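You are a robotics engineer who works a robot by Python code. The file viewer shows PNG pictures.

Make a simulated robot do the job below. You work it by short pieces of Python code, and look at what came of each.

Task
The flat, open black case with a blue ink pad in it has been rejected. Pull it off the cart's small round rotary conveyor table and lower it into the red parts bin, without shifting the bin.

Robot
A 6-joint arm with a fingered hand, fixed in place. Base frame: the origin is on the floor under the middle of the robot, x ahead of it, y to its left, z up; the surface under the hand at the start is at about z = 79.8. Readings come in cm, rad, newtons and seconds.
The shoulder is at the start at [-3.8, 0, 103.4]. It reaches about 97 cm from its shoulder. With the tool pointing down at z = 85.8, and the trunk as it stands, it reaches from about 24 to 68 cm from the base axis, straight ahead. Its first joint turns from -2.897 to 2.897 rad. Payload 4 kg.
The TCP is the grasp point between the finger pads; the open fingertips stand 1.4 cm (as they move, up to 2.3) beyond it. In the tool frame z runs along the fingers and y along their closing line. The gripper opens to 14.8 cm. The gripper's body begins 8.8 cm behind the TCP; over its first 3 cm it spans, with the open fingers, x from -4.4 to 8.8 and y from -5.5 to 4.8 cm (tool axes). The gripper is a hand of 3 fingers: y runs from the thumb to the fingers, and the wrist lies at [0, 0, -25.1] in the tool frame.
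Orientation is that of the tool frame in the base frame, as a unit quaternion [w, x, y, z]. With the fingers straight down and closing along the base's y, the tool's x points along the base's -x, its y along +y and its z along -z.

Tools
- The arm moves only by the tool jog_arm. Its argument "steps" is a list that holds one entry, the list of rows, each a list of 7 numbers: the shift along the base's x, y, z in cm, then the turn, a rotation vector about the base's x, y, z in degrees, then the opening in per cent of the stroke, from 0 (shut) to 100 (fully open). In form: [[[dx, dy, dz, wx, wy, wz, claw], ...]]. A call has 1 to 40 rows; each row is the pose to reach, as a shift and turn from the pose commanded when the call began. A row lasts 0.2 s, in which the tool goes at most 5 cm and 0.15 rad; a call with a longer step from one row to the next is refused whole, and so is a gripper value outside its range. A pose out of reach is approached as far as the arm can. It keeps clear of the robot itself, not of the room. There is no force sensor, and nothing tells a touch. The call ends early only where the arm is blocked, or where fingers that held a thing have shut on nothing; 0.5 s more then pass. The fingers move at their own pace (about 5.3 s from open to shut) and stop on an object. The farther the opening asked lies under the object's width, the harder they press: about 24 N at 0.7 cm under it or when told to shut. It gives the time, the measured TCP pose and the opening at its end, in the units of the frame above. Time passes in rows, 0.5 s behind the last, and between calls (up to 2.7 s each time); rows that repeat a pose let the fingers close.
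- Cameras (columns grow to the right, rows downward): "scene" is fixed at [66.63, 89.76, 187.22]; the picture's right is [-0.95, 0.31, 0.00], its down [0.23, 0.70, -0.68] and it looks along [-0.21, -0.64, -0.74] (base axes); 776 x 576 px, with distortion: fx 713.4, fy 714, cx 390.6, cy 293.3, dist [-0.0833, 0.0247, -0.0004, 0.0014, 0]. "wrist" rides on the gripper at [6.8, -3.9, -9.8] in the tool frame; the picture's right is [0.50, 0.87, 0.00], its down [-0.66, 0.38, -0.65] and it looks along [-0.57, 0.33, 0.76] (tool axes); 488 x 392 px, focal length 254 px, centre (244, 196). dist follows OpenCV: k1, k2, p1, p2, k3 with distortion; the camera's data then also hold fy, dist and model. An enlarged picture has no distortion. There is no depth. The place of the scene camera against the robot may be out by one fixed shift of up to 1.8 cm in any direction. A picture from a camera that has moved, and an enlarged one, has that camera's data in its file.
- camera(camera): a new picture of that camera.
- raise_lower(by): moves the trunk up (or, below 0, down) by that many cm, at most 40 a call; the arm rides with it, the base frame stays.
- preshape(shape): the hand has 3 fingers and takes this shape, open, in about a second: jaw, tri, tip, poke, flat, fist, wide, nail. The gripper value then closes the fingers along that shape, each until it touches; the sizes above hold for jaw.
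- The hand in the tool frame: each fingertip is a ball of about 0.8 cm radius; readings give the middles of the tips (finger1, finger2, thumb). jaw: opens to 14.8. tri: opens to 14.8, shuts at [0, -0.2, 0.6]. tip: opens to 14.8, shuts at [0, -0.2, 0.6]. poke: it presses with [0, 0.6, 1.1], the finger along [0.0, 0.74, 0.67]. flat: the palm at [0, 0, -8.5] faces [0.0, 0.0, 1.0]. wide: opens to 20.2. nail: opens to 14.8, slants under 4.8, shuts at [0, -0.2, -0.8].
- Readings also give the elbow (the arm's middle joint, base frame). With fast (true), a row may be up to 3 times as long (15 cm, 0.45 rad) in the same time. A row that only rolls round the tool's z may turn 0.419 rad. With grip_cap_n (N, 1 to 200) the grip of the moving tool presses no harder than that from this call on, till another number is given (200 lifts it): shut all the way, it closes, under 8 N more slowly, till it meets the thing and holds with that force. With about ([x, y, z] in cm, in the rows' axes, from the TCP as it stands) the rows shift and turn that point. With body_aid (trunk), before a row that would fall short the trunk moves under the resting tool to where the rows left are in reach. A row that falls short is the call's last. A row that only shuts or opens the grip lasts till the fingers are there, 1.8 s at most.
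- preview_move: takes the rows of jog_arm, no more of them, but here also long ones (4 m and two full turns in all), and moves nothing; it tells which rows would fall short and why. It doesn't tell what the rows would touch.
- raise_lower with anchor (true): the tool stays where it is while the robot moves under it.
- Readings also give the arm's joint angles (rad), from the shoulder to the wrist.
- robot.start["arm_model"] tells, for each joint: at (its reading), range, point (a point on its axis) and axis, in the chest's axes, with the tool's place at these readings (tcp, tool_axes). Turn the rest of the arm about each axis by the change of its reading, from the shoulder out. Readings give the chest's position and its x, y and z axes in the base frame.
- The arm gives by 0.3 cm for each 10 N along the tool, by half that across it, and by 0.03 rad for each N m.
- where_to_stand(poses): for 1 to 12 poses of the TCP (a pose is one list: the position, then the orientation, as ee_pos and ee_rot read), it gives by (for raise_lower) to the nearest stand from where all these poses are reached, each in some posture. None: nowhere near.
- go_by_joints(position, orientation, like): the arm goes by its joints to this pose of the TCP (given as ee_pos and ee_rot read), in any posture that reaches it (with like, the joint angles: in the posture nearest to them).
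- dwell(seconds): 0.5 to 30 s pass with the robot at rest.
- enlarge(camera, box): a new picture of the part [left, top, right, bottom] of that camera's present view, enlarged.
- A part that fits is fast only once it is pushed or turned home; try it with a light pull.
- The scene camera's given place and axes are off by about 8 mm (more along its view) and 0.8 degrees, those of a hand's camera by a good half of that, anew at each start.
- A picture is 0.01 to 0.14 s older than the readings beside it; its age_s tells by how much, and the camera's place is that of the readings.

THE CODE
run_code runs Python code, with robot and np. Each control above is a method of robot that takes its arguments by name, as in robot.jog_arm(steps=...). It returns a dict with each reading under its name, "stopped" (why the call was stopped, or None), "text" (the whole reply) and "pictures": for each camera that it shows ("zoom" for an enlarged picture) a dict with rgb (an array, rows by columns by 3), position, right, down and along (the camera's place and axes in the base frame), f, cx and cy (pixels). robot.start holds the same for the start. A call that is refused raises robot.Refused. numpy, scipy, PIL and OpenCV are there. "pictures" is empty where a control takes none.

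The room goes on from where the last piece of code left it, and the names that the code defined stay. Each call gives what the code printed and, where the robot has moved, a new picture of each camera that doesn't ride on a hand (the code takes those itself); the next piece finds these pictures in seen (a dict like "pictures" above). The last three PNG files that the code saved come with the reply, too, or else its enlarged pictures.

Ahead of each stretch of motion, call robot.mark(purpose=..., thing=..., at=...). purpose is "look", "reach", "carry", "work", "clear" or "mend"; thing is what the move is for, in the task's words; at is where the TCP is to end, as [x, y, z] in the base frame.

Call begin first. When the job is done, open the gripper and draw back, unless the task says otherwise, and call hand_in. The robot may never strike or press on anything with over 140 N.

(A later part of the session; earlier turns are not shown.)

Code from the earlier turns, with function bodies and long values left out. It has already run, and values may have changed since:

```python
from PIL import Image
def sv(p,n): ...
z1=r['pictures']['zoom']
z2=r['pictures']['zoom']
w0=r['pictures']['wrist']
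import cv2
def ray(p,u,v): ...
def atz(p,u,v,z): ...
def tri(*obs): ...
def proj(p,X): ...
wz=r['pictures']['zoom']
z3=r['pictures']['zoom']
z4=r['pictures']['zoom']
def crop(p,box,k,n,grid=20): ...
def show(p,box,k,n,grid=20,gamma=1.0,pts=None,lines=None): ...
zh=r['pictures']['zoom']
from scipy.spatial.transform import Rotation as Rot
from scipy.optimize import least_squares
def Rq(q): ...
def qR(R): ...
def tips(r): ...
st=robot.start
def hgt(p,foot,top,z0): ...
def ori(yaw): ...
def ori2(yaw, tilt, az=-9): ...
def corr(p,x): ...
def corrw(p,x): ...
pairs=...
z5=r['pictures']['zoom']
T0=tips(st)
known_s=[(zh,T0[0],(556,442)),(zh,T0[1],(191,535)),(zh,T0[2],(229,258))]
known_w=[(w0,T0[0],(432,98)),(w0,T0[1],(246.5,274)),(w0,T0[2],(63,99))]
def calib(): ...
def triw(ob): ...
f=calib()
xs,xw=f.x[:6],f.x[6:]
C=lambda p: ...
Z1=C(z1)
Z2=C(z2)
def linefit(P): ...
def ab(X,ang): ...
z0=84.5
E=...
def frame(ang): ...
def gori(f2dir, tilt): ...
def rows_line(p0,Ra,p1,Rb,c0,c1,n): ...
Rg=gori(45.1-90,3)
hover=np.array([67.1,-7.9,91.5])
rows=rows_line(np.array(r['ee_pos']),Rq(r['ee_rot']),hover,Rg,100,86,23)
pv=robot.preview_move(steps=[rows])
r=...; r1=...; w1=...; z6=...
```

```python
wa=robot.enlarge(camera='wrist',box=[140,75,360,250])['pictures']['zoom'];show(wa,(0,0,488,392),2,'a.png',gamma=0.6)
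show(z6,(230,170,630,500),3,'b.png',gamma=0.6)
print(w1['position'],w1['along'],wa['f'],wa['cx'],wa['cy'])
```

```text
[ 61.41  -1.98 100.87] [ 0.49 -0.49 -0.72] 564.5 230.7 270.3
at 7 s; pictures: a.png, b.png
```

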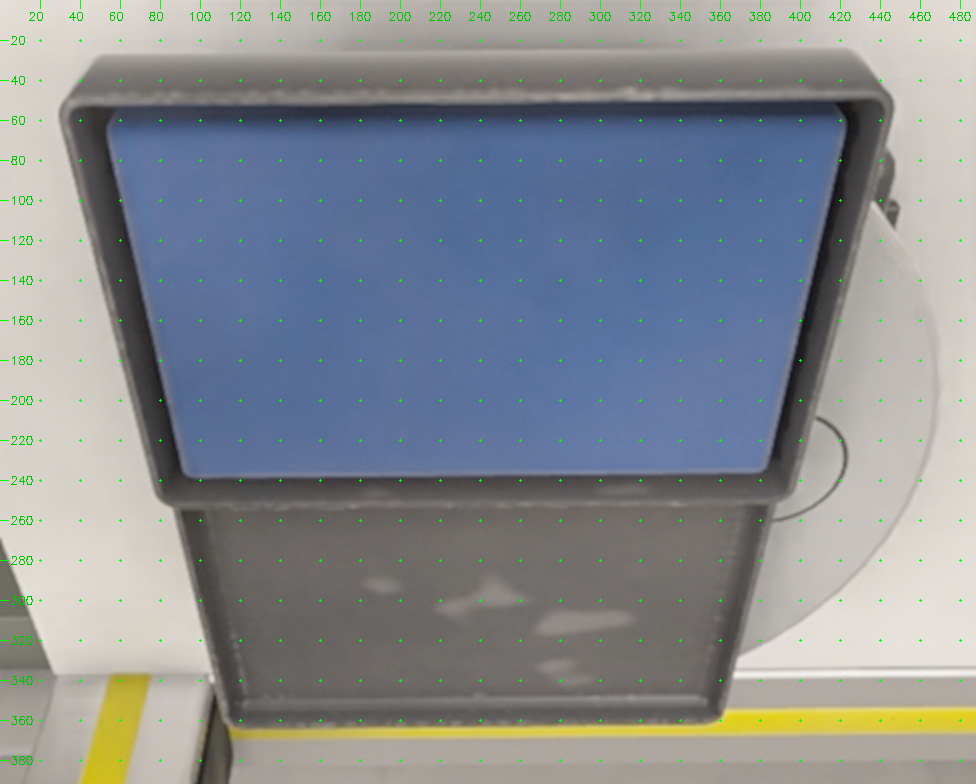

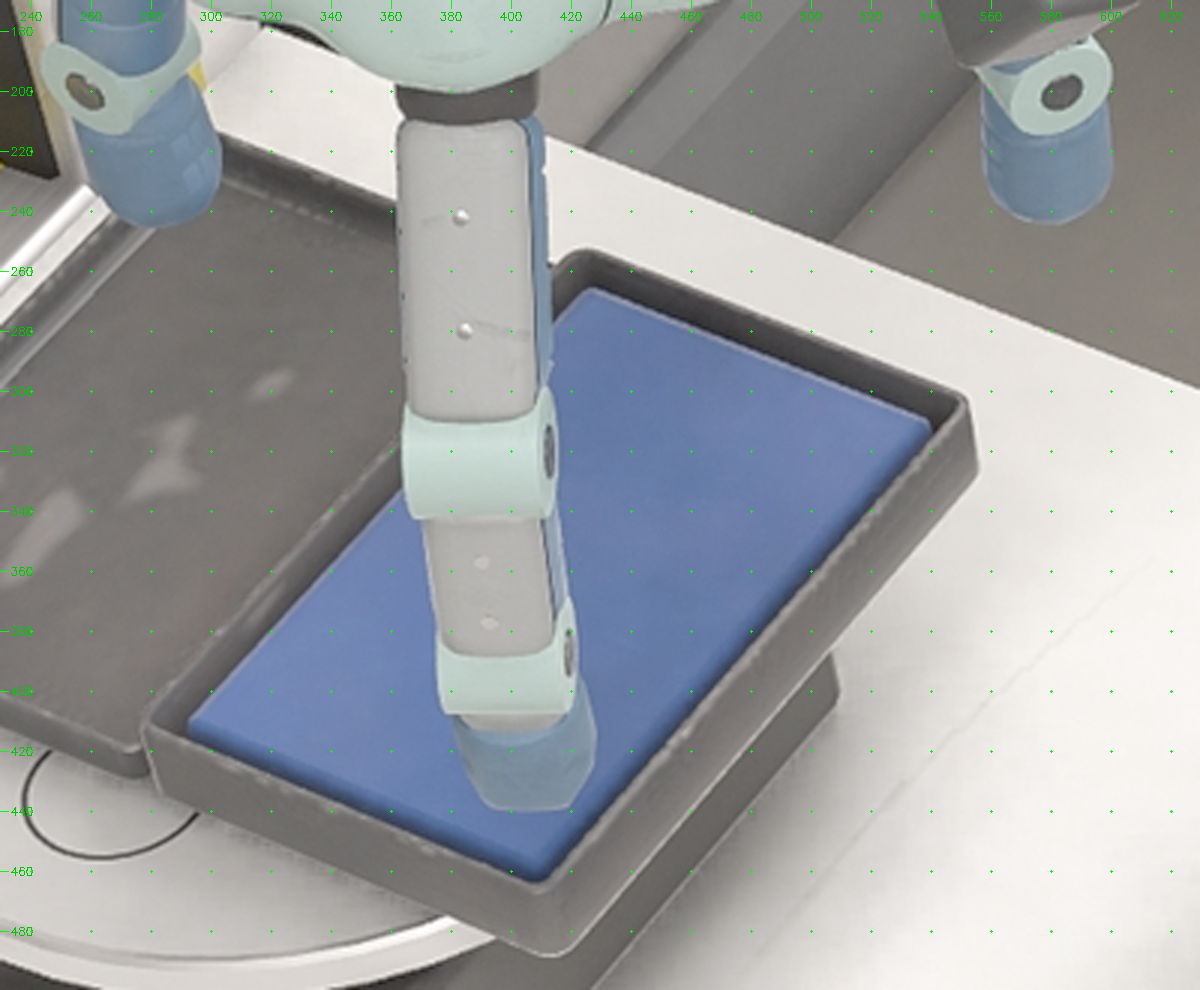

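```python
T1=tips(r1)
known_s=known_s[:3]+[(z6,T1[0],(406,420)),(z6,T1[1],(283,225)),(z6,T1[2],(579,224))]
known_w=known_w[:3]+[(w1,T1[0],(408,109)),(w1,T1[1],(247,266)),(w1,T1[2],(89,111))]
pairs=pairs[:8]+[((wa,92,238),(z1,459,156)),((wa,384,235),(z1,301,328)),((wa,54,61),(z1,592,209)),((wa,443,47),(z1,440,395)),((wa,33,51),(z1,607,200)),((wa,81,251),(z1,456,141)),((wa,395,249),(z1,284,329)),((wa,427,26),(z1,445,420)),((wa,191,292),(z1,333,196)),((wa,249,298),(z1,293,229)),((wa,312,310),(z1,230,272)),((wa,27,336),(z1,331,55))]
f=calib();xs,xw=f.x[:6],f.x[6:];print(xs,xw,f.fun[:36])
for obs in pairs:
    X,e=triw([(C(p),u,v) for p,u,v in obs]);print(X,ab(X,45),e)
print([ (t,ab(t,45)) for t in T1], ab(r1['ee_pos'],45))
```

```text
[ 0.77 -0.87 -0.37 -0.17 -0.05 -0.08] [-0.25 -0.08  0.45  0.05 -0.04  0.14] [ 0.77 -0.87 -0.37 -0.34 -0.1  -0.16 -0.83 -0.26  1.51  0.18 -0.13  0.45
 -0.76  0.    0.38 -0.04  0.11 -0.18 -0.9  -1.23 -0.26  0.08 -1.39 -0.13
 -0.54 -1.66  0.29 -0.2  -0.79 -1.71 -0.67  0.89  0.07  0.7   1.15  0.44]
[62.97 14.13 81.19] [54.51 34.53] [array([ 0.1, -0. ]), array([ 0. , -0.1])]
[74.92 26.2  81.33] [71.5  34.45] [array([ 0.3, -0.1]), array([ 0. , -0.1])]
[62.89 38.09 81.06] [71.41 17.54] [array([ 0.4, -0.1]), array([-0.1, -0.1])]
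[60.37 32.23 81.12] [65.47 19.9 ] [array([ 0.2, -0. ]), array([-0. , -0.1])]
[60.42 20.12 81.22] [56.95 28.5 ] [array([ 0.3, -0.1]), array([-0. , -0.1])]
[45.43  5.99 81.02] [36.35 27.89] [array([-0.8, -0. ]), array([0.1, 0. ])]
[49.96 28.43 92.28] [55.43 15.22] [array([-0.5,  0.1]), array([0.2, 0.2])]
[39.8  38.72 92.27] [55.52  0.76] [array([0., 0.]), array([-0., -0.])]
[ 66.85 -14.51  85.8 ] [37.01 57.53] [array([ 0.1, -0.2]), array([-0.1, -0.3])]
[73.76 -7.43 85.9 ] [46.91 57.41] [array([-0.1,  0.7]), array([0.6, 0.5])]
[ 62.55 -10.08  85.88] [37.1  51.36] [array([0.2, 0.3]), array([ 0.5, -0. ])]
[69.49 -2.65 85.93] [47.26 51.01] [array([-0., -0.]), array([ 0.1, -0.1])]
[ 61.98 -10.04  86.22] [36.72 50.93] [array([-0.3, -0.5]), array([-0.5, -0.1])]
[ 66.82 -15.03  86.08] [36.62 57.88] [array([0. , 0.1]), array([0.1, 0. ])]
[74.36 -7.43 86.08] [47.33 57.84] [array([ 0. , -0.2]), array([ 0. , -0.2])]
[69.5  -2.7  84.46] [47.24 51.05] [array([0.2, 1.3]), array([1.3, 0.5])]
[ 71.76 -15.02  84.67] [40.12 61.36] [array([-0. ,  0.1]), array([ 0.1, -0. ])]
[ 73.42 -13.4   85.01] [42.44 61.39] [array([-0.1,  0.4]), array([0.3, 0.3])]
[ 75.99 -12.24  84.72] [45.08 62.39] [array([ 0.1, -0.3]), array([-0. , -0.3])]
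[ 70.89 -28.58  79.39] [29.91 70.34] [array([ 0.7, -0.6]), array([ 0.1, -0.6])]
[(array([69.2 , -1.01, 90.85]), array([48.22, 49.65])), (array([ 72.37, -13.07,  91.41]), array([41.93, 60.42])), (array([60.34, -9.86, 90.82]), array([35.69, 49.64]))] [41.92 53.21]
at 7 s; pictures: none, as the robot has not moved
```

```python
A,B=frame(45)
d=-0.17*B+0.03*A+np.array([0,0,-5.7])
I=Rot.identity()
robot.mark(purpose='reach',thing='black case with the blue ink pad',at=[float(v) for v in np.array(r1['ee_pos'])+d])
r2=robot.jog_arm(steps=[rows_line(np.zeros(3),I,d,I,86,80,7)]);print(r2['text'])
def look(box=[150,215,300,345]):
    w=robot.camera(camera='wrist')['pictures']['wrist'];show(w,(0,0,488,392),2,'a.png',gamma=0.7)
    z=robot.enlarge(camera='scene',box=box)['pictures']['zoom'];show(z,(0,0,776,576),1,'b.png',grid=0,gamma=0.7)
    return w,z
w2,z7=look()
print([ (t,ab(t,45)) for t in tips(r2)])
```

```text
time_s: 8.8
ee_pos: [67.21, -7.78, 86.08]
ee_rot: [0.025, 0.61, 0.792, -0.002]
width: 11.62
shape: jaw
fingertips: [[5.77, 3.37, 0.61], [-5.8, 3.4, 0.63], [0.0, -6.84, 0.56]]
joint angles: [0.101, 1.075, 0.0, 0.857, -0.023, 1.047, -0.347]
elbow: [33.99, -3.57, 123.66]
joints allow a turn about the tool's z of: [3.316, -2.618]
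trunk travel left (down, up): [-28.5, 3.2]
chest position: [-5.12, -0.02, 114.01]
chest axes: [[0.9926, 0.0, -0.1215], [0.0, 1.0, -0.0001], [0.1215, 0.0001, 0.9926]]
[(array([69.02, -1.36, 85.32]), array([47.84, 49.77])), (array([ 72.  , -12.54,  85.79]), array([42.04, 59.77])), (array([60.62, -9.55, 85.33]), array([36.11, 49.62]))]
at 9 s; pictures: scene, a.png, b.png
```

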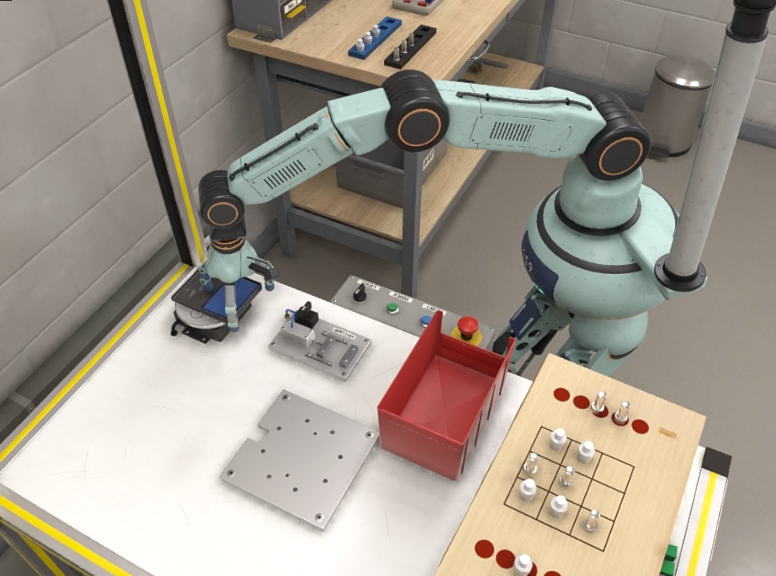

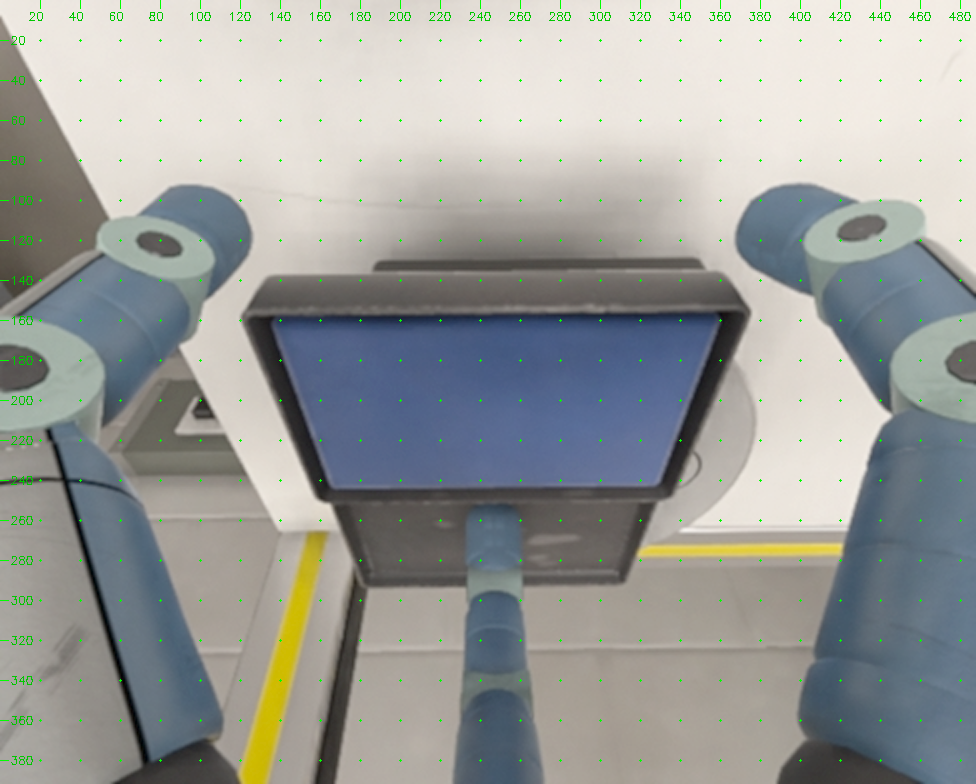

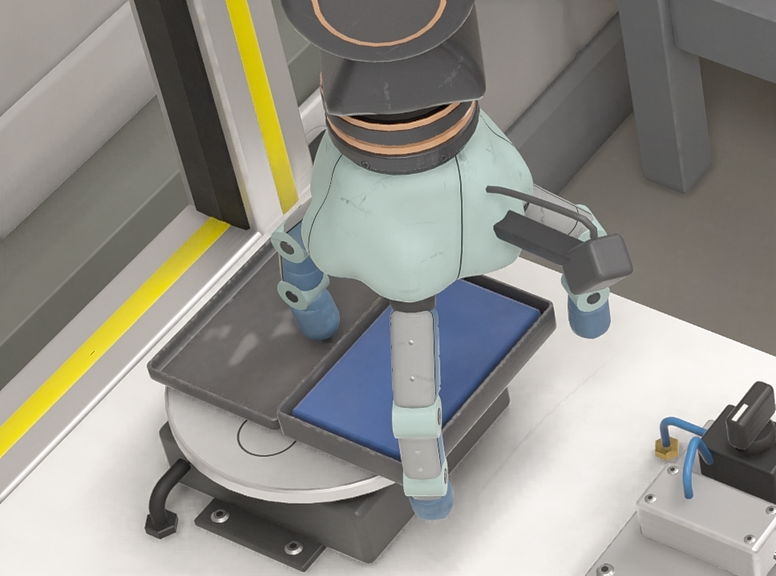

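```python
r3=robot.jog_arm(steps=[[[0,0,0,0,0,0,58]]],grip_cap_n=12);print(r3['text'])
w3,z8=look()
print([ (t,ab(t,45)) for t in tips(r3)])
```

```text
time_s: 9.9
ee_pos: [67.14, -7.75, 86.07]
ee_rot: [0.03, 0.609, 0.792, -0.001]
width: 9.65
shape: jaw
fingertips: [[4.69, 2.4, 0.61], [-5.07, 2.92, 0.57], [-0.08, -5.56, 0.6]]
joint angles: [0.099, 1.07, 0.0, 0.864, -0.026, 1.038, -0.346]
elbow: [33.91, -3.65, 123.77]
joints allow a turn about the tool's z of: [3.316, -2.618]
trunk travel left (down, up): [-28.5, 3.2]
chest position: [-5.13, -0.02, 114.01]
chest axes: [[0.9926, 0.0, -0.1214], [0.0, 1.0, -0.0001], [0.1214, 0.0001, 0.9926]]
[(array([68.29, -2.63, 85.32]), array([46.43, 50.14])), (array([ 71.28, -11.91,  85.85]), array([41.98, 58.83])), (array([61.82, -9.28, 85.28]), array([37.15, 50.28]))]
at 10 s; pictures: scene, a.png, b.png
```

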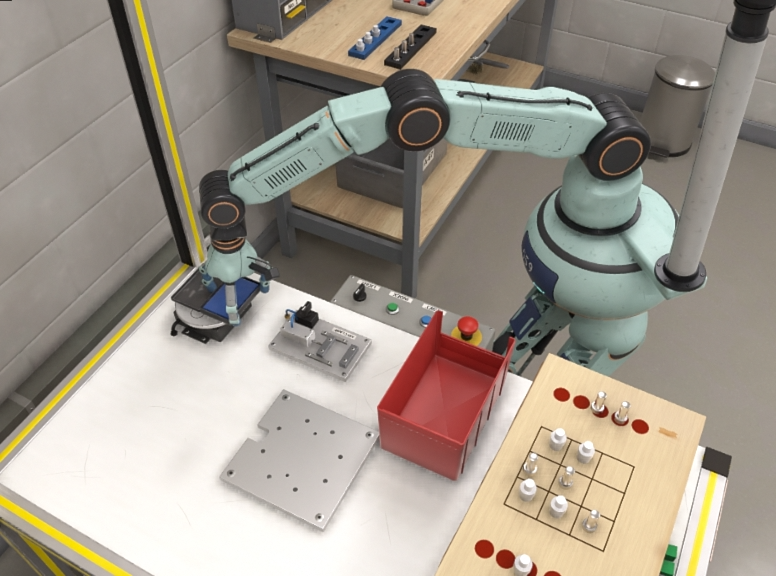

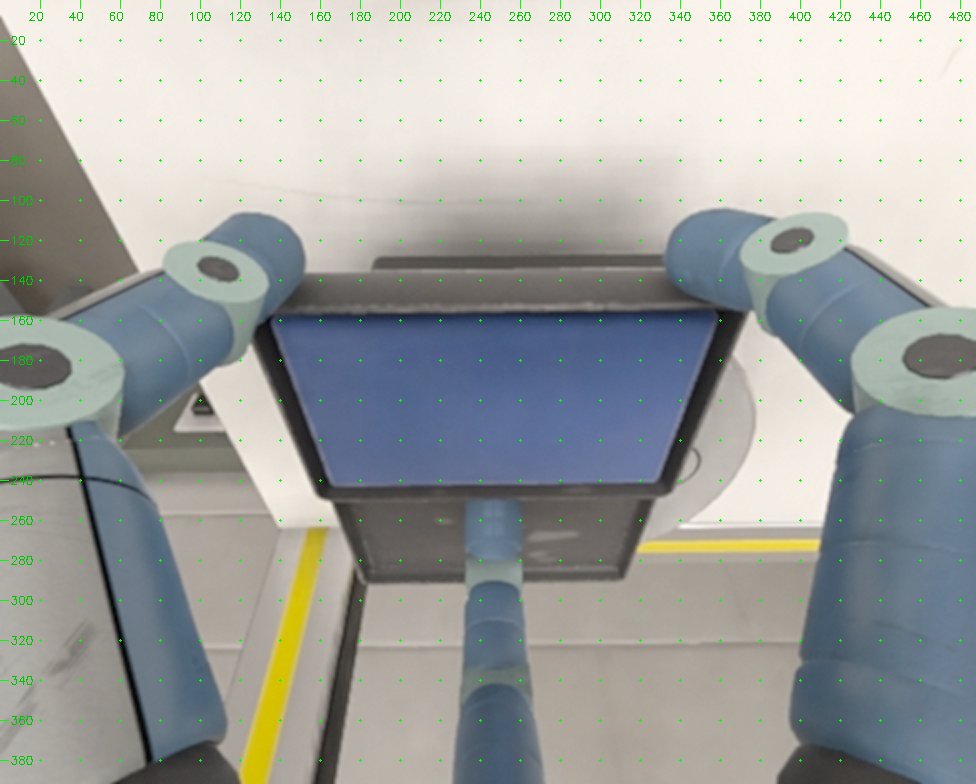

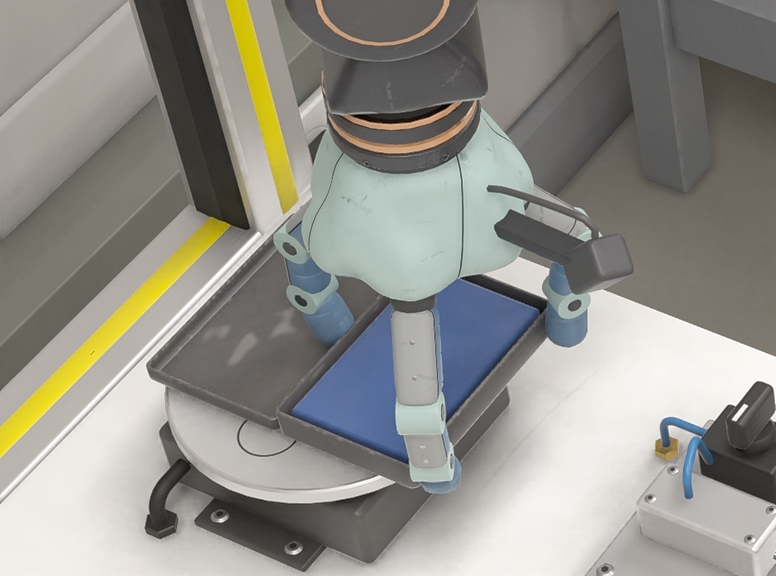

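```python
robot.mark(purpose='carry',thing='black case with the blue ink pad',at=[34.5,23.1,81.7])
r4=robot.jog_arm(steps=[rows_line(np.zeros(3),I,np.array([-0.8,0.3,6.0]),I,58,58,7)]);print(r4['text'])
w4,z9=look()
print([ (t,ab(t,45)) for t in tips(r4)])
```

```text
time_s: 11.8
ee_pos: [66.23, -7.51, 91.98]
ee_rot: [0.025, 0.609, 0.792, -0.002]
width: 8.81
shape: jaw
fingertips: [[4.11, 1.97, 0.58], [-5.06, 2.82, 0.62], [0.0, -5.17, 0.58]]
joint angles: [0.099, 0.96, 0.0, 0.915, -0.019, 1.105, -0.349]
elbow: [32.41, -3.22, 127.7]
joints allow a turn about the tool's z of: [3.316, -2.618]
trunk travel left (down, up): [-28.5, 3.2]
chest position: [-5.09, -0.03, 114.01]
chest axes: [[0.9926, 0.0, -0.1218], [0.0, 1.0, 0.0], [0.1218, 0.0, 0.9926]]
[(array([67.1 , -3.05, 91.28]), array([45.29, 49.61])), (array([ 70.27, -11.69,  91.65]), array([41.42, 57.96])), (array([61.26, -8.86, 91.26]), array([37.05, 49.58]))]
at 12 s; pictures: scene, a.png, b.png
```

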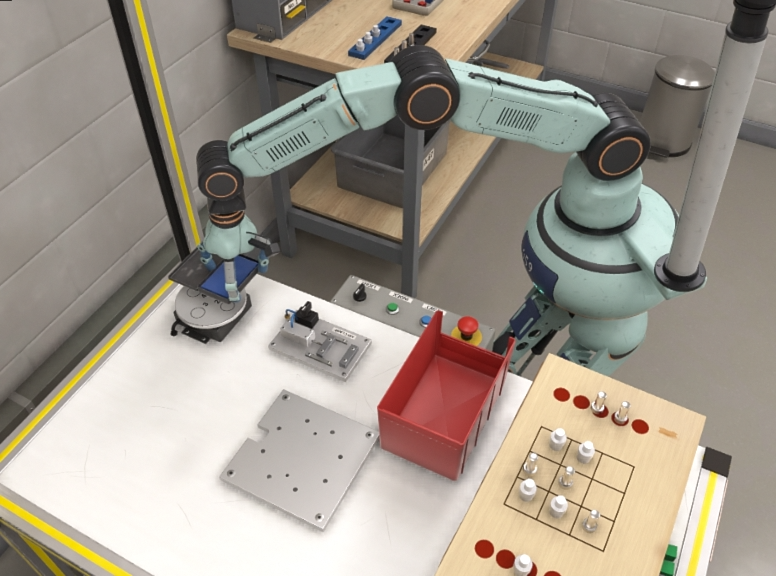

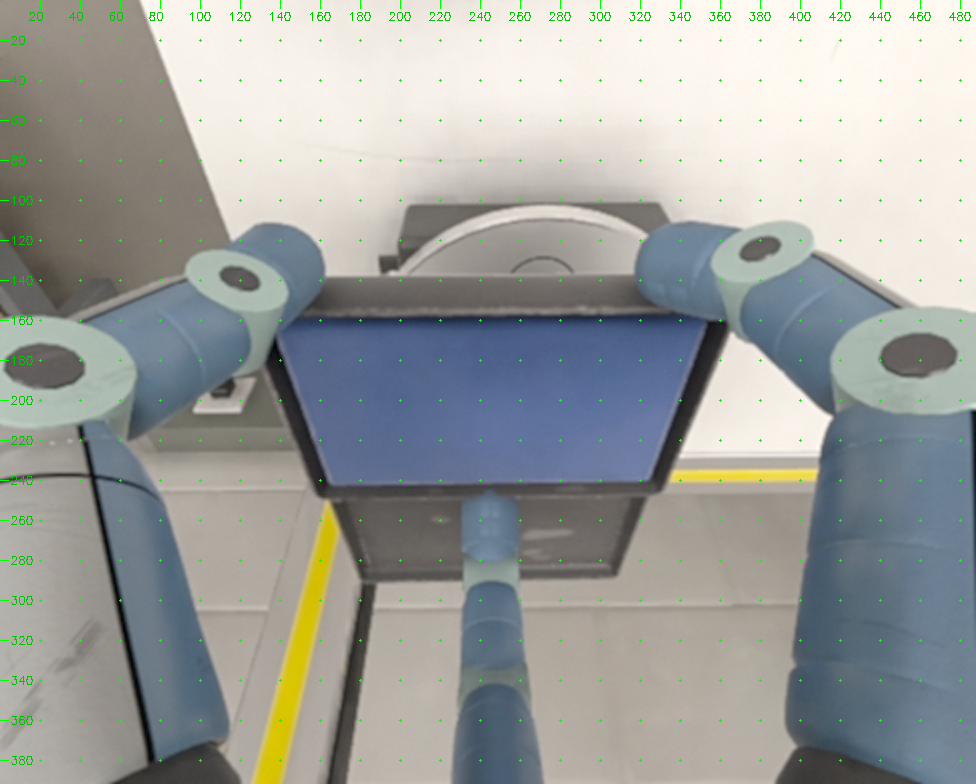

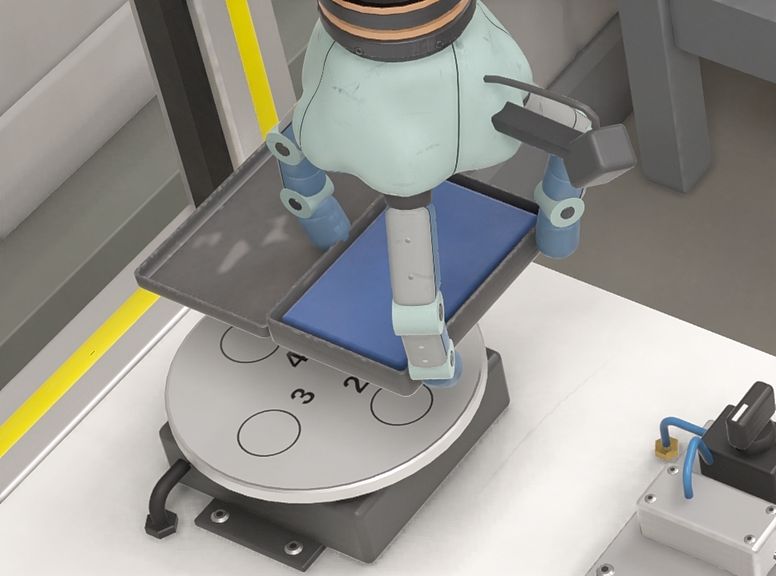

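```python
rr=robot.camera(camera='wrist');print({k:v for k,v in rr.items() if k!='pictures'})
w5=rr['pictures']['wrist']
g=lambda p:cv2.cvtColor(p['rgb'],cv2.COLOR_RGB2GRAY)
P0=np.array([[119,139],[379,124],[165,243],[323,240],[244,250],[181,290],[308,287]],np.float32).reshape(-1,1,2)
P1,_,_=cv2.calcOpticalFlowPyrLK(g(w4),g(w5),P0,None);print((P1-P0).reshape(-1,2))
wb=robot.enlarge(camera='wrist',box=[110,100,385,310])['pictures']['zoom'];show(wb,(0,0,488,392),2,'a.png',gamma=0.6)
show(z9,(120,110,640,410),2,'b.png',gamma=0.6)
```

```text
{'stopped': None, 'text': 'taken', 'taken': ''}
[[-0.04  0.01]
 [-0.02 -0.01]
 [-0.02  0.09]
 [ 0.04  0.01]
 [-0.09  0.02]
 [-0.05  0.19]
 [ 0.09  0.24]]
at 12 s; pictures: a.png, b.png
```

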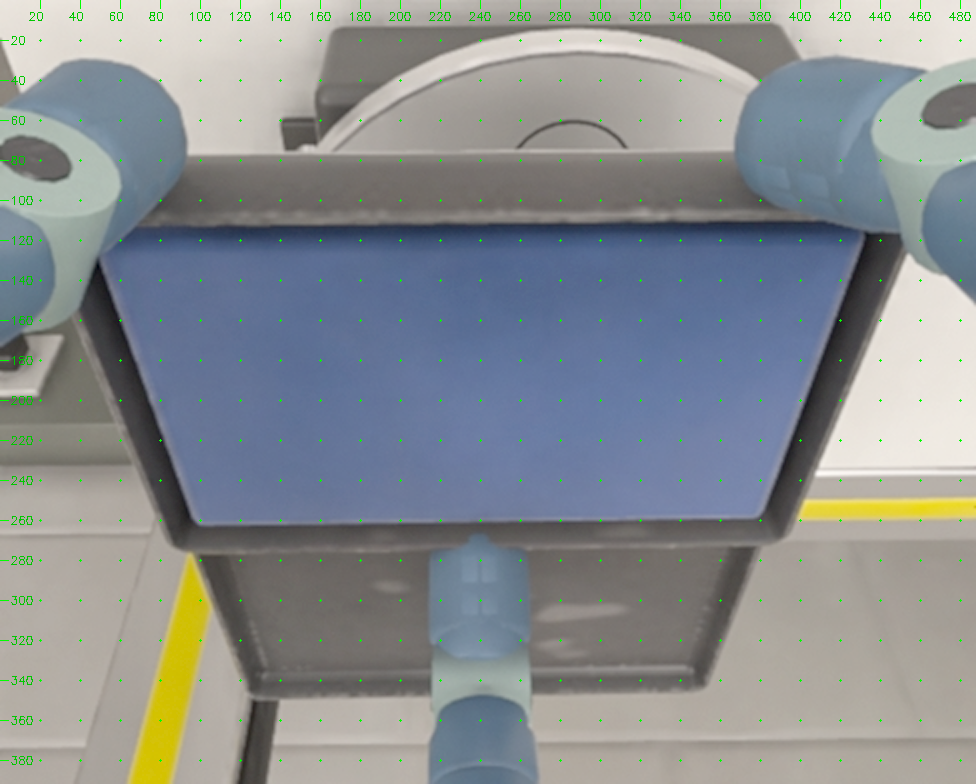

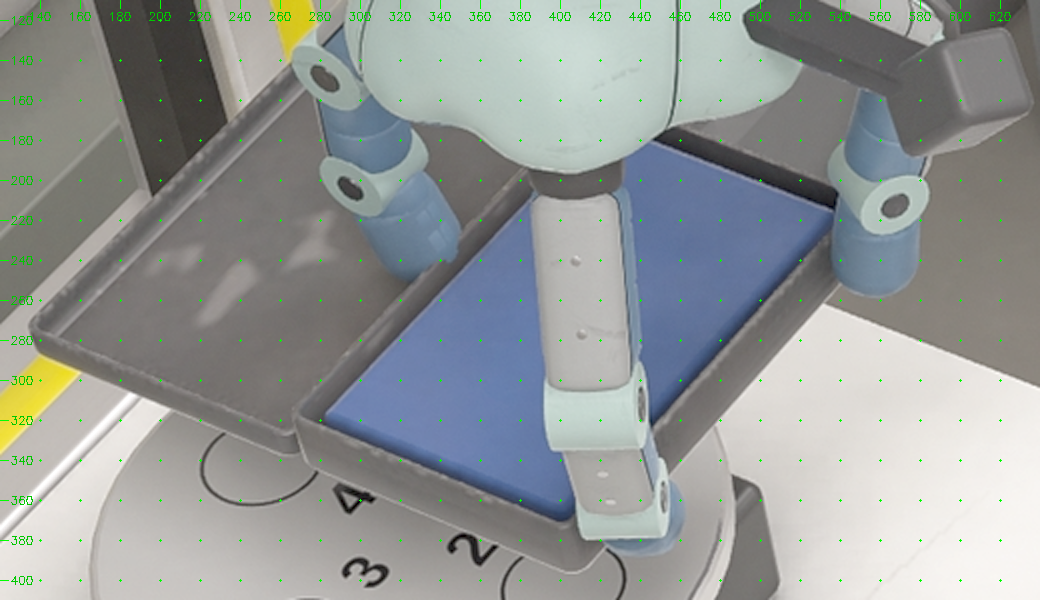

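```python
def W(a,b,z): return a*A+b*B+np.array([0,0,z])
c0=W(41.97,58.1,84.62)
mp={'pad_h-':W(37.03,57.48,85.85),'pad_h+':W(46.91,57.46,85.85),'rim_h-':W(36.62,57.87,86.05),'rim_h+':W(47.33,57.85,86.05),'bot_o+':W(47.28,51.03,84.6),'s1':W(40.12,61.36,84.75),'s3':W(45.08,62.39,84.75)}
mp['lid+']=triw([(C(wa),361,360),(C(z1),129,275)])[0];mp['lid-']=atz(C(wa),115,363,mp['lid+'][2]);print(ab(mp['lid+'],45),mp['lid+'],ab(mp['lid-'],45))
def fitcase(obs,x0):
    def res(x):
        R=Rot.from_rotvec(np.radians(x[3:]))
        return np.concatenate([proj(C(p),c0+x[:3]+R.apply(mp[k]-c0))-uv for p,k,uv in obs])
    f=least_squares(res,x0);return f
obs=[(wb,'pad_h-',(97,262)),(wb,'pad_h+',(381,257)),(wb,'rim_h-',(89,275)),(wb,'rim_h+',(394,270)),(wb,'s1',(194,293)),(wb,'lid+',(352,343)),(wb,'lid-',(126,349)),(z9,'pad_h+',(283,316)),(z9,'rim_h+',(268,319)),(z9,'bot_o+',(408,396)),(z9,'lid+',(135,273)),(z9,'s3',(221,269))]
f=fitcase(obs,np.array([0,0,6,0,0,0.]));print(f.x,f.fun)
Rc=Rot.from_rotvec(np.radians(f.x[3:]));pc=c0+f.x[:3]
print('tilt about A,B',f.x[3:]@A,f.x[3:]@B)
corn=[W(a,b,84.62) for a,b in((36.47,50.85),(47.47,50.85),(47.47,65.35),(36.47,65.35))]
for X in corn:
    Y=pc+Rc.apply(X-c0);print(ab(Y,45),Y[2])
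print('tcp',ab(r4['ee_pos'],45))
# knuckle caps
for o in [((w4,459,178),(z9,440,311)),((w4,379,124),(z9,451,358)),((w4,119,139),(z9,567,212))]:
    X,e=triw([(C(p),u,v) for p,u,v in o]);print('cap',ab(X,45)-ab(r4['ee_pos'],45),X[2]-r4['ee_pos'][2],e)
X=atz(C(w4),22,183,X[2]+3.0);print(ab(X,45)-ab(r4['ee_pos'],45))
Z2=C(z2)
E={'left rim':([(166,314),(333,49)],92.25),'right rim':([(412,425),(559,133)],92.25),'back rim':([(170,328),(400,429)],92.25),'back foot':([(180,442),(380,531)],79.8),'floor left':([(230,345),(331,174)],80.1),'floor front':([(335,174),(500,240)],80.1),'right foot':([(396,526),(486,336)],79.8),'front top':([(350,47),(545,120)],92.25),'front low':([(346,108),(530,178)],86.6)}
for k,(pp,h) in E.items():
    P=[atz(Z2,*q,h) for q in pp];print(k,round(linefit(P),1),[ab(X,45) for X in P])
```

```text
[47.38 65.05] [ 79.5  -12.5   85.39] [36.63 65.06]
[-0.75 -0.02  5.62 -0.07  1.06 -0.57] [ 0.86  0.66 -0.04  2.28 -1.73 -0.93 -2.35  0.36  1.29  0.97  0.15  2.77
 -0.62 -0.   -0.36  2.8  -0.12  0.08 -0.06  0.06  0.78  2.11  1.78  1.7 ]
tilt about A,B 0.6987835657128281 -0.7965013434040072
[36.   50.28] 90.40119803187986
[47.   50.39] 90.2476191548729
[46.85 64.89] 90.07180013704846
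[35.85 64.78] 90.22537901405542
tcp [41.52 52.14]
cap [ 4.98 -4.19] 4.305730805949096 [array([-0.1,  0.8]), array([0.6, 0.5])]
cap [ 4.55 -3.78] 0.9130335440697053 [array([-0. ,  1.2]), array([0.9, 0.5])]
cap [-4.48 -3.4 ] 1.1353144879620771 [array([0.3, 0.7]), array([0.7, 0.2])]
[-5.64 -3.99]
left rim -135.4 [array([54.94, 15.49]), array([33.06, 15.33])]
right rim -135.2 [array([55.25,  0.65]), array([33.04,  0.59])]
back rim 134.6 [array([55.65, 14.87]), array([55.75,  1.12])]
back foot 135.2 [array([55.27, 14.59]), array([55.22,  1.66])]
floor left -135.2 [array([48.03, 14.87]), array([33.15, 14.82])]
floor front 134.6 [array([33.03, 14.59]), array([33.11,  2.94])]
right foot -134.4 [array([54.51,  0.96]), array([40.1,  1.1])]
front top 134.8 [array([32.43, 14.46]), array([32.47,  1.68])]
front low 135.1 [array([32.61, 14.34]), array([32.59,  1.89])]
at 12 s; pictures: none, as the robot has not moved
```

```python
def tool(r,X): return Rq(r['ee_rot']).inv().apply(X-np.array(r['ee_pos']))
data=[(st,w0,(477,180),(26,182),zh,(542,347)),(r1,w1,(495,180),(3,184),z6,(413,320)),(r2,w2,(492,180),(5,183),z7,(439,416)),(r3,w3,(472,178),(16,183),z8,(443,412)),(r4,w4,(459,178),(22,183),z9,(440,311))]
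lat=np.array([0.5,0.866,0])
for r_,w,f1,th,z,s1 in data:
    X,e=triw([(C(w),*f1),(C(z),*s1)]);Xt=tool(r_,X)
    out=[]
    for uv,n in((f1,np.array([0.5,-0.866,0])),(th,np.array([1.,0,0]))):
        o,d=ray(C(w),*uv);o=tool(r_,o);d=Rq(r_['ee_rot']).inv().apply(d)
        Y=o+d*(0.98-o@n)/(d@n);cen=Y-0.98*n;out.append((round(float(np.hypot(*cen[:2])),2),round(float(cen[2]),2),round(float(cen@lat),2)))
    print(r_['width'],'tri r',round(Xt@[0.866,0.5,0],2),'off',round(Xt@[0.5,-0.866,0],2),'z',round(Xt[2],2),out)
za=robot.enlarge(camera='scene',box=[420,380,520,485])['pictures']['zoom'];show(za,(100,0,700,576),2,'a.png',gamma=0.7)
zb=robot.enlarge(camera='scene',box=[410,305,530,400])['pictures']['zoom'];show(zb,(50,0,750,576),2,'b.png',gamma=0.7)
show(wz,(60,0,420,290),3,'c.png',gamma=0.6)
```

```text
14.78 tri r 6.84 off -0.04 z -3.9 [(6.42, -4.74, 5.56), (6.38, -4.73, -5.52)]
12.73 tri r 6.78 off 1.01 z -4.78 [(6.8, -4.76, 5.89), (6.82, -4.9, -5.91)]
11.62 tri r 6.64 off 0.99 z -4.6 [(6.63, -4.61, 5.74), (6.83, -4.79, -5.91)]
9.65 tri r 6.44 off 1.05 z -4.61 [(6.49, -4.53, 5.62), (6.84, -4.91, -5.93)]
8.81 tri r 6.31 off 0.96 z -4.5 [(6.31, -4.5, 5.47), (6.51, -4.78, -5.64)]
at 12 s; pictures: a.png, b.png, c.png
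```

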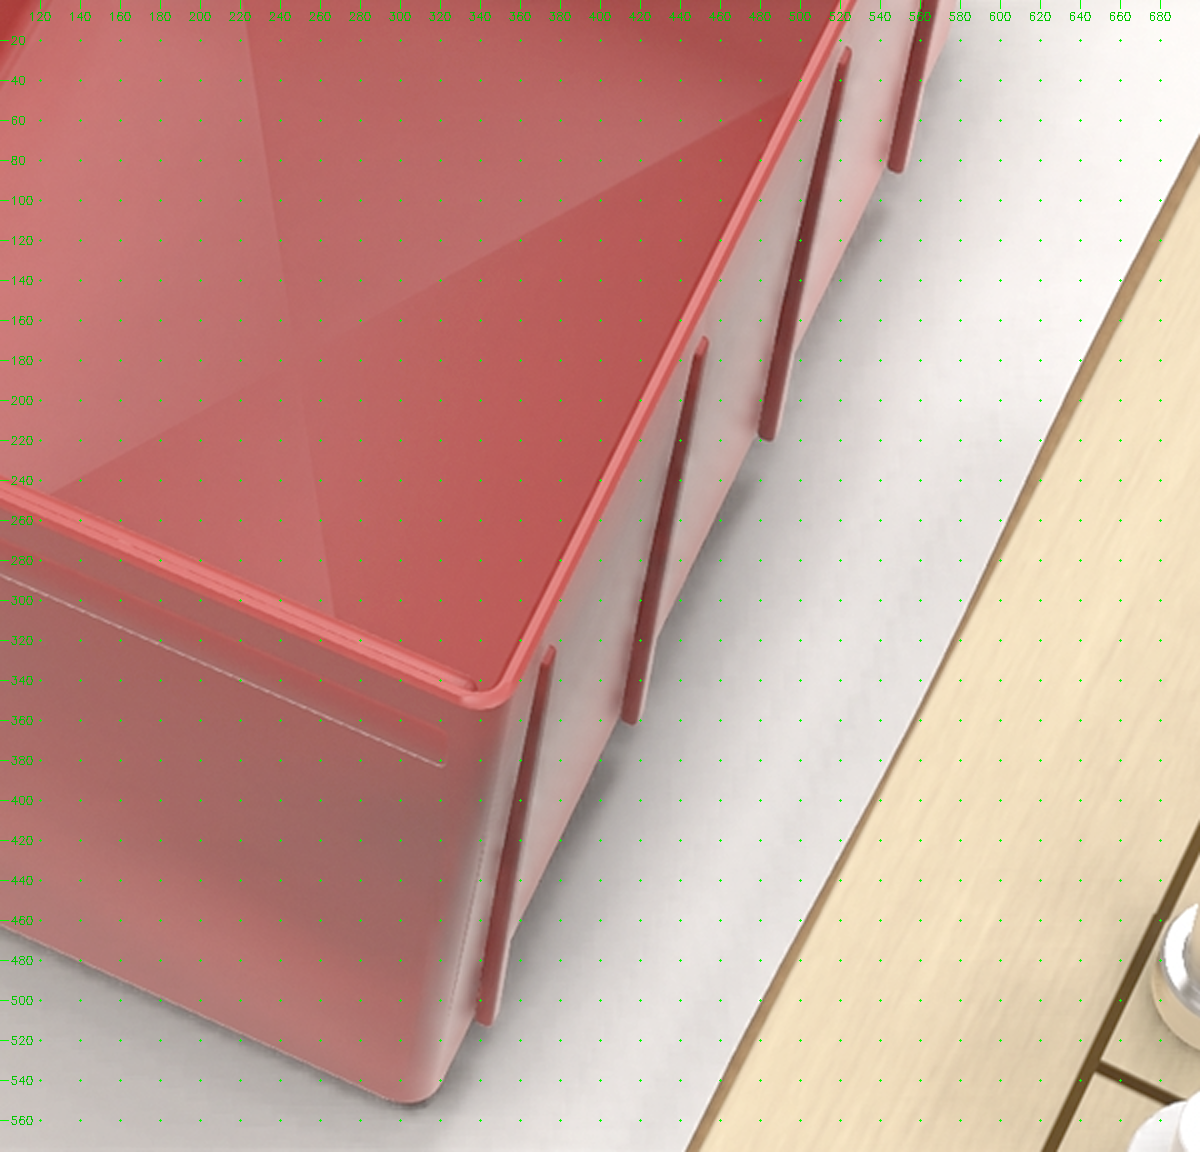

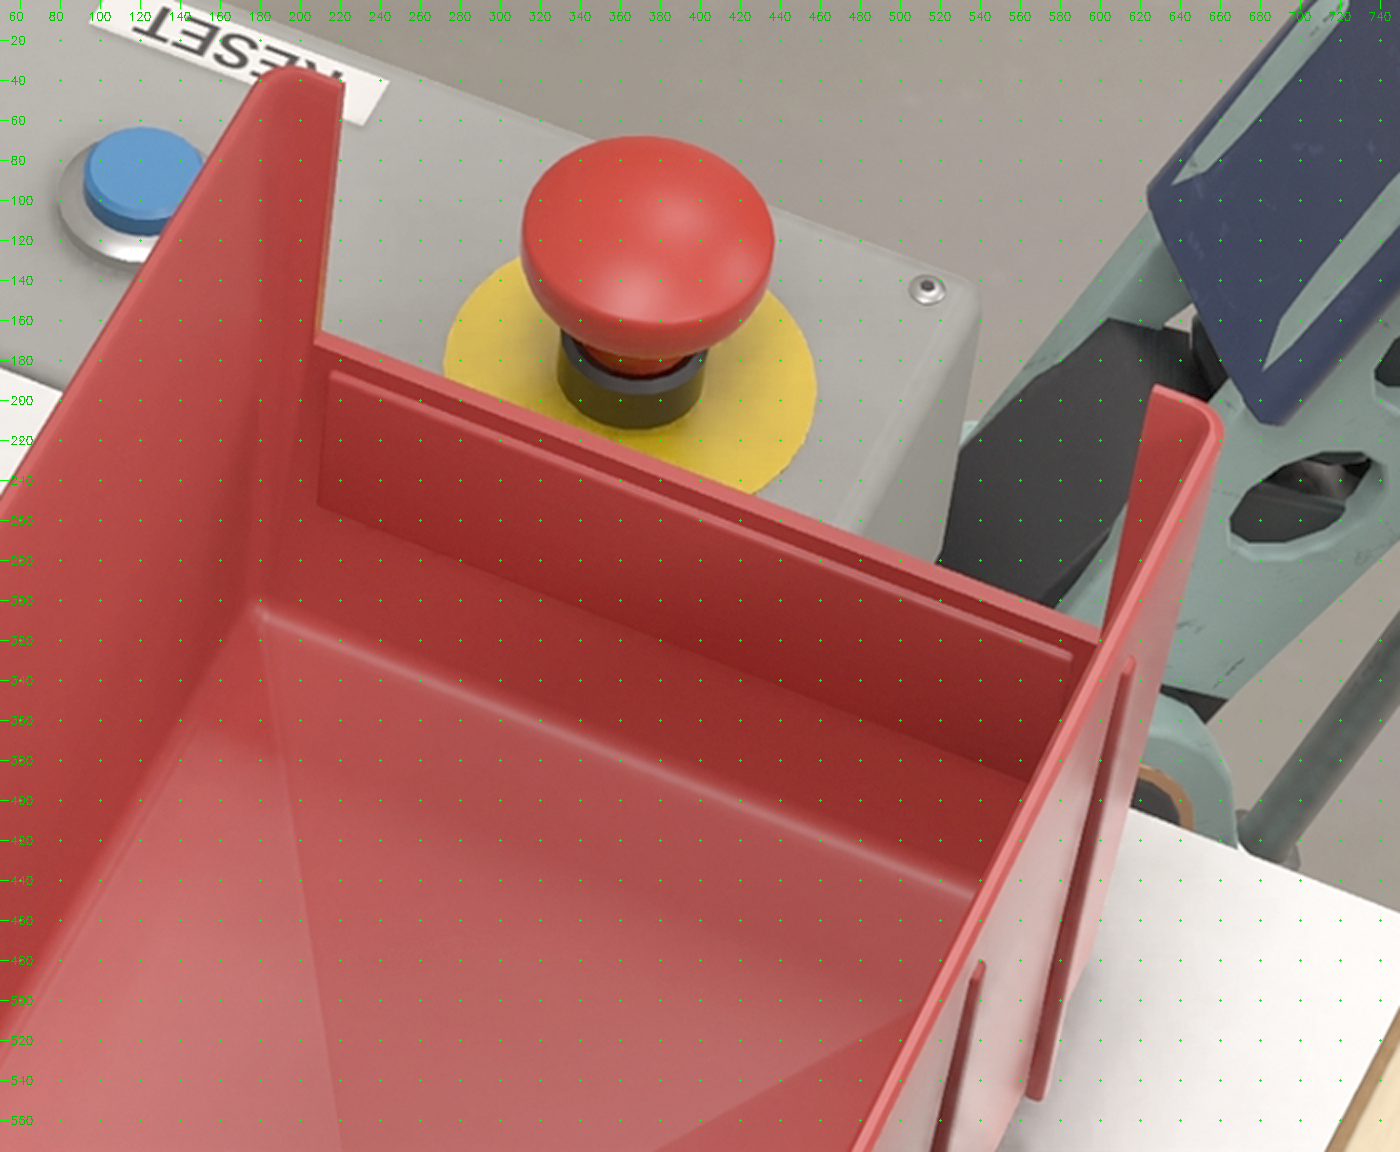

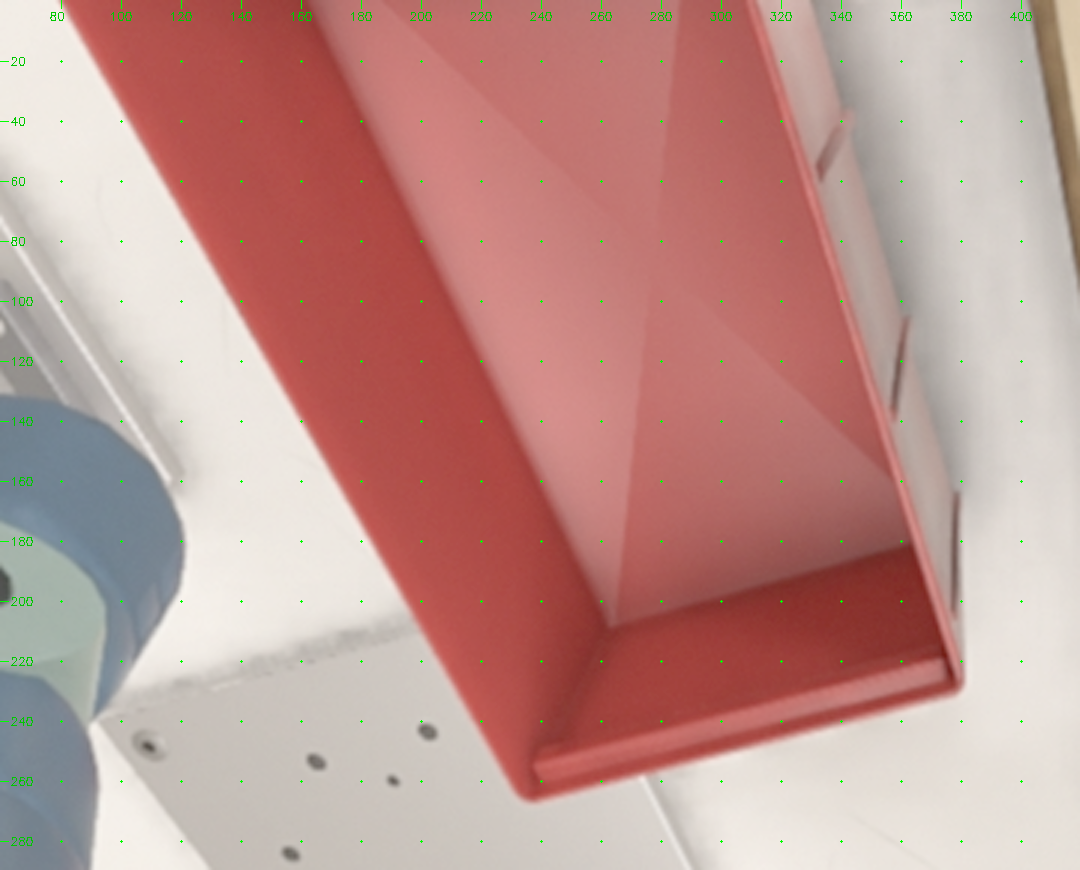

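```python
X,e=triw([(C(wz),278,93),(C(za),245,183)]);print('floor centre',X,ab(X,45),e)
Rnow=Rq(r4['ee_rot']);pnow=np.array(r4['ee_pos'])
fix=Rot.from_rotvec(np.radians(-0.6*A+0.35*B+np.array([0,0,0.57])))
Rp=Rot.from_euler('z',89.75,degrees=True)*fix*Rnow
over=W(40.0,8.02,96.0)
n=20;rv=(Rp*Rnow.inv()).as_rotvec(degrees=True);rows=[]
ctrl=np.array([pnow,pnow+(over-pnow)*[.2,.2,0]+[0,0,9.5],over-(over-pnow)*[.08,.08,0]+[0,0,5],over])
tt=np.linspace(0,1,400);bz=sum(c*np.outer(tt**k*(1-tt)**(3-k),ctrl[k]) for k,c in enumerate((1,3,3,1)))
L=np.r_[0,np.cumsum(np.linalg.norm(np.diff(bz,axis=0),axis=1))]
for i in range(1,n+1):
    s=(1-np.cos(np.pi*i/n))/2;P=np.array([np.interp(s*L[-1],L,bz[:,k]) for k in range(3)])
    rows.append([float(v) for v in np.r_[P-pnow,rv*s,58]]);print(ab(P,45),round(P[2],1),end='; ')
pv=robot.preview_move(steps=[rows+[[rows[-1][0],rows[-1][1],rows[-1][2]-14.5]+rows[-1][3:]]]);print(pv['text'])
if 'would fall short' not in pv['text']:
    robot.mark(purpose='carry',thing='black case with the blue ink pad',at=[float(over[0]),float(over[1]),81.8])
    r5=robot.jog_arm(steps=[rows]);print(r5['text'])
    w6,z10=look([350,230,560,490])
    print([ (t,ab(t,45)) for t in tips(r5)],ab(r5['ee_pos'],45))
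```

```text
floor centre [37.24 25.93 80.89] [44.67  8.  ] [array([ 2. , -0.5]), array([-0.5, -0.3])]
[41.51 51.94] 92.2; [41.49 51.33] 92.8; [41.46 50.24] 93.6; [41.4  48.63] 94.7; [41.33 46.51] 95.7; [41.24 43.93] 96.7; [41.14 40.95] 97.6; [41.02 37.66] 98.3; [40.9  34.15] 98.9; [40.78 30.54] 99.3; [40.65 26.91] 99.5; [40.53 23.36] 99.5; [40.41 20.  ] 99.4; [40.31 16.9 ] 99.1; [40.21 14.16] 98.6; [40.13 11.86] 98.1; [40.07 10.07] 97.4; [40.03  8.84] 96.8; [40.01  8.2 ] 96.2; [40.    8.02] 96.0; every row is in reach
fingertips at the last pose, as now bent (base frame): [[29.6, 23.5, 80.7], [38.2, 26.7, 81.2], [35.4, 17.7, 80.6]]
time_s: 14.4
ee_pos: [50.4, 7.4, 99.17]
ee_rot: [0.03, 0.258, 0.966, 0.01]
width: 8.54
shape: jaw
fingertips: [[4.39, 2.53, 0.58], [-4.38, 2.54, 0.6], [0.05, -5.13, 0.61]]
joint angles: [-0.147, 0.424, 0.0, 1.73, -0.031, 0.806, -0.881]
elbow: [20.56, 2.73, 143.92]
joints allow a turn about the tool's z of: [3.84, -2.094]
trunk travel left (down, up): [-28.4, 3.3]
chest position: [-5.11, -0.04, 113.9]
chest axes: [[0.9925, 0.0001, -0.1221], [0.0, 1.0, 0.0002], [0.1221, -0.0002, 0.9925]]
stopped in row 11: the held thing left the tool; the commanded pose is now the measured one
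[(array([47.9 , 11.78, 98.45]), array([42.2 , 25.54])), (array([55.49,  7.42, 98.89]), array([44.48, 33.99])), (array([47.84,  2.98, 98.38]), array([35.94, 31.72]))] [40.87 30.41]
at 15 s; pictures: scene, a.png, b.png
```

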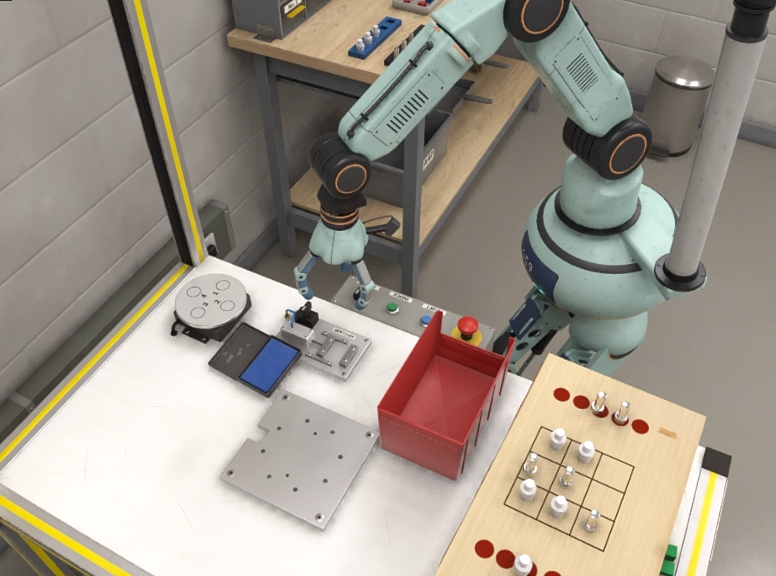

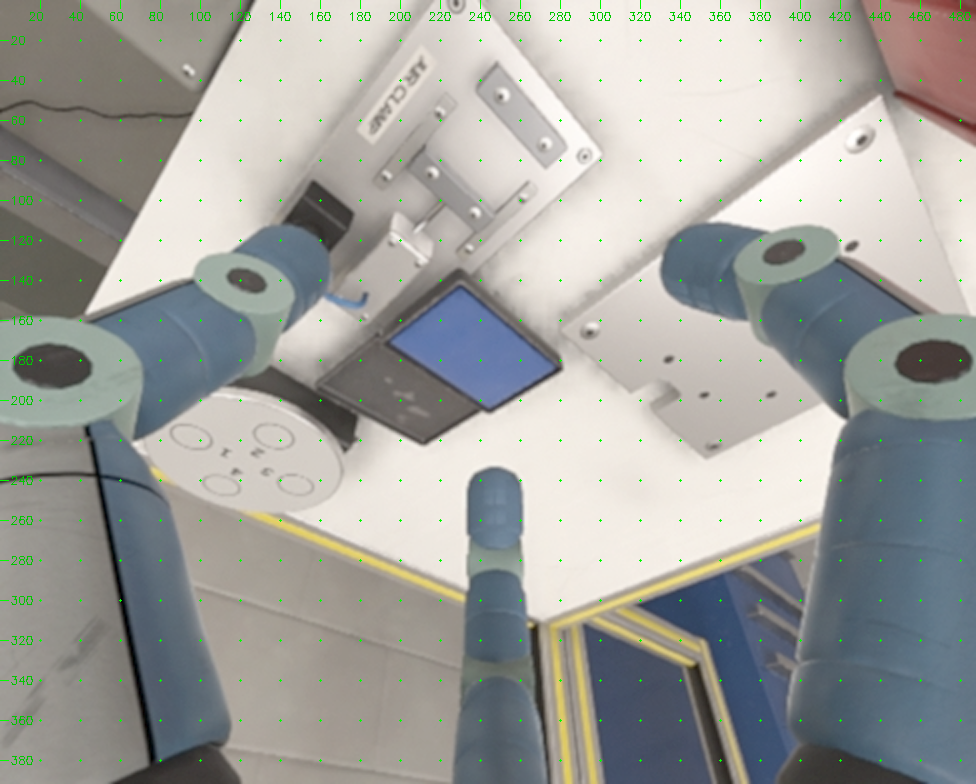

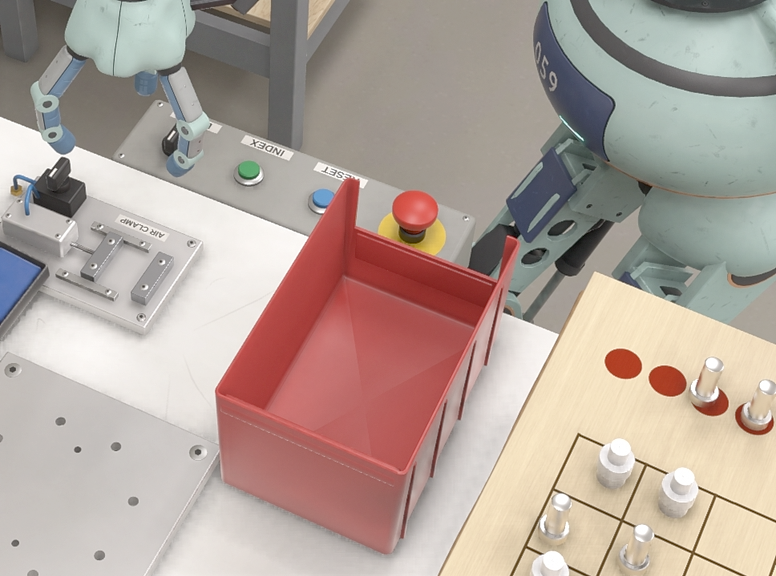

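```python
z11=robot.enlarge(camera='scene',box=[195,305,325,402])['pictures']['zoom'];show(z11,(40,60,700,576),2,'a.png',gamma=0.6)
z12=robot.enlarge(camera='scene',box=[255,285,385,390])['pictures']['zoom']
Image.fromarray(np.hstack([z4['rgb'],z12['rgb']])).save('b.png')
wc=robot.enlarge(camera='wrist',box=[145,115,305,240])['pictures']['zoom'];show(wc,(0,0,488,392),2,'c.png',gamma=0.6)
```

```text
at 15 s; pictures: a.png, b.png, c.png
```

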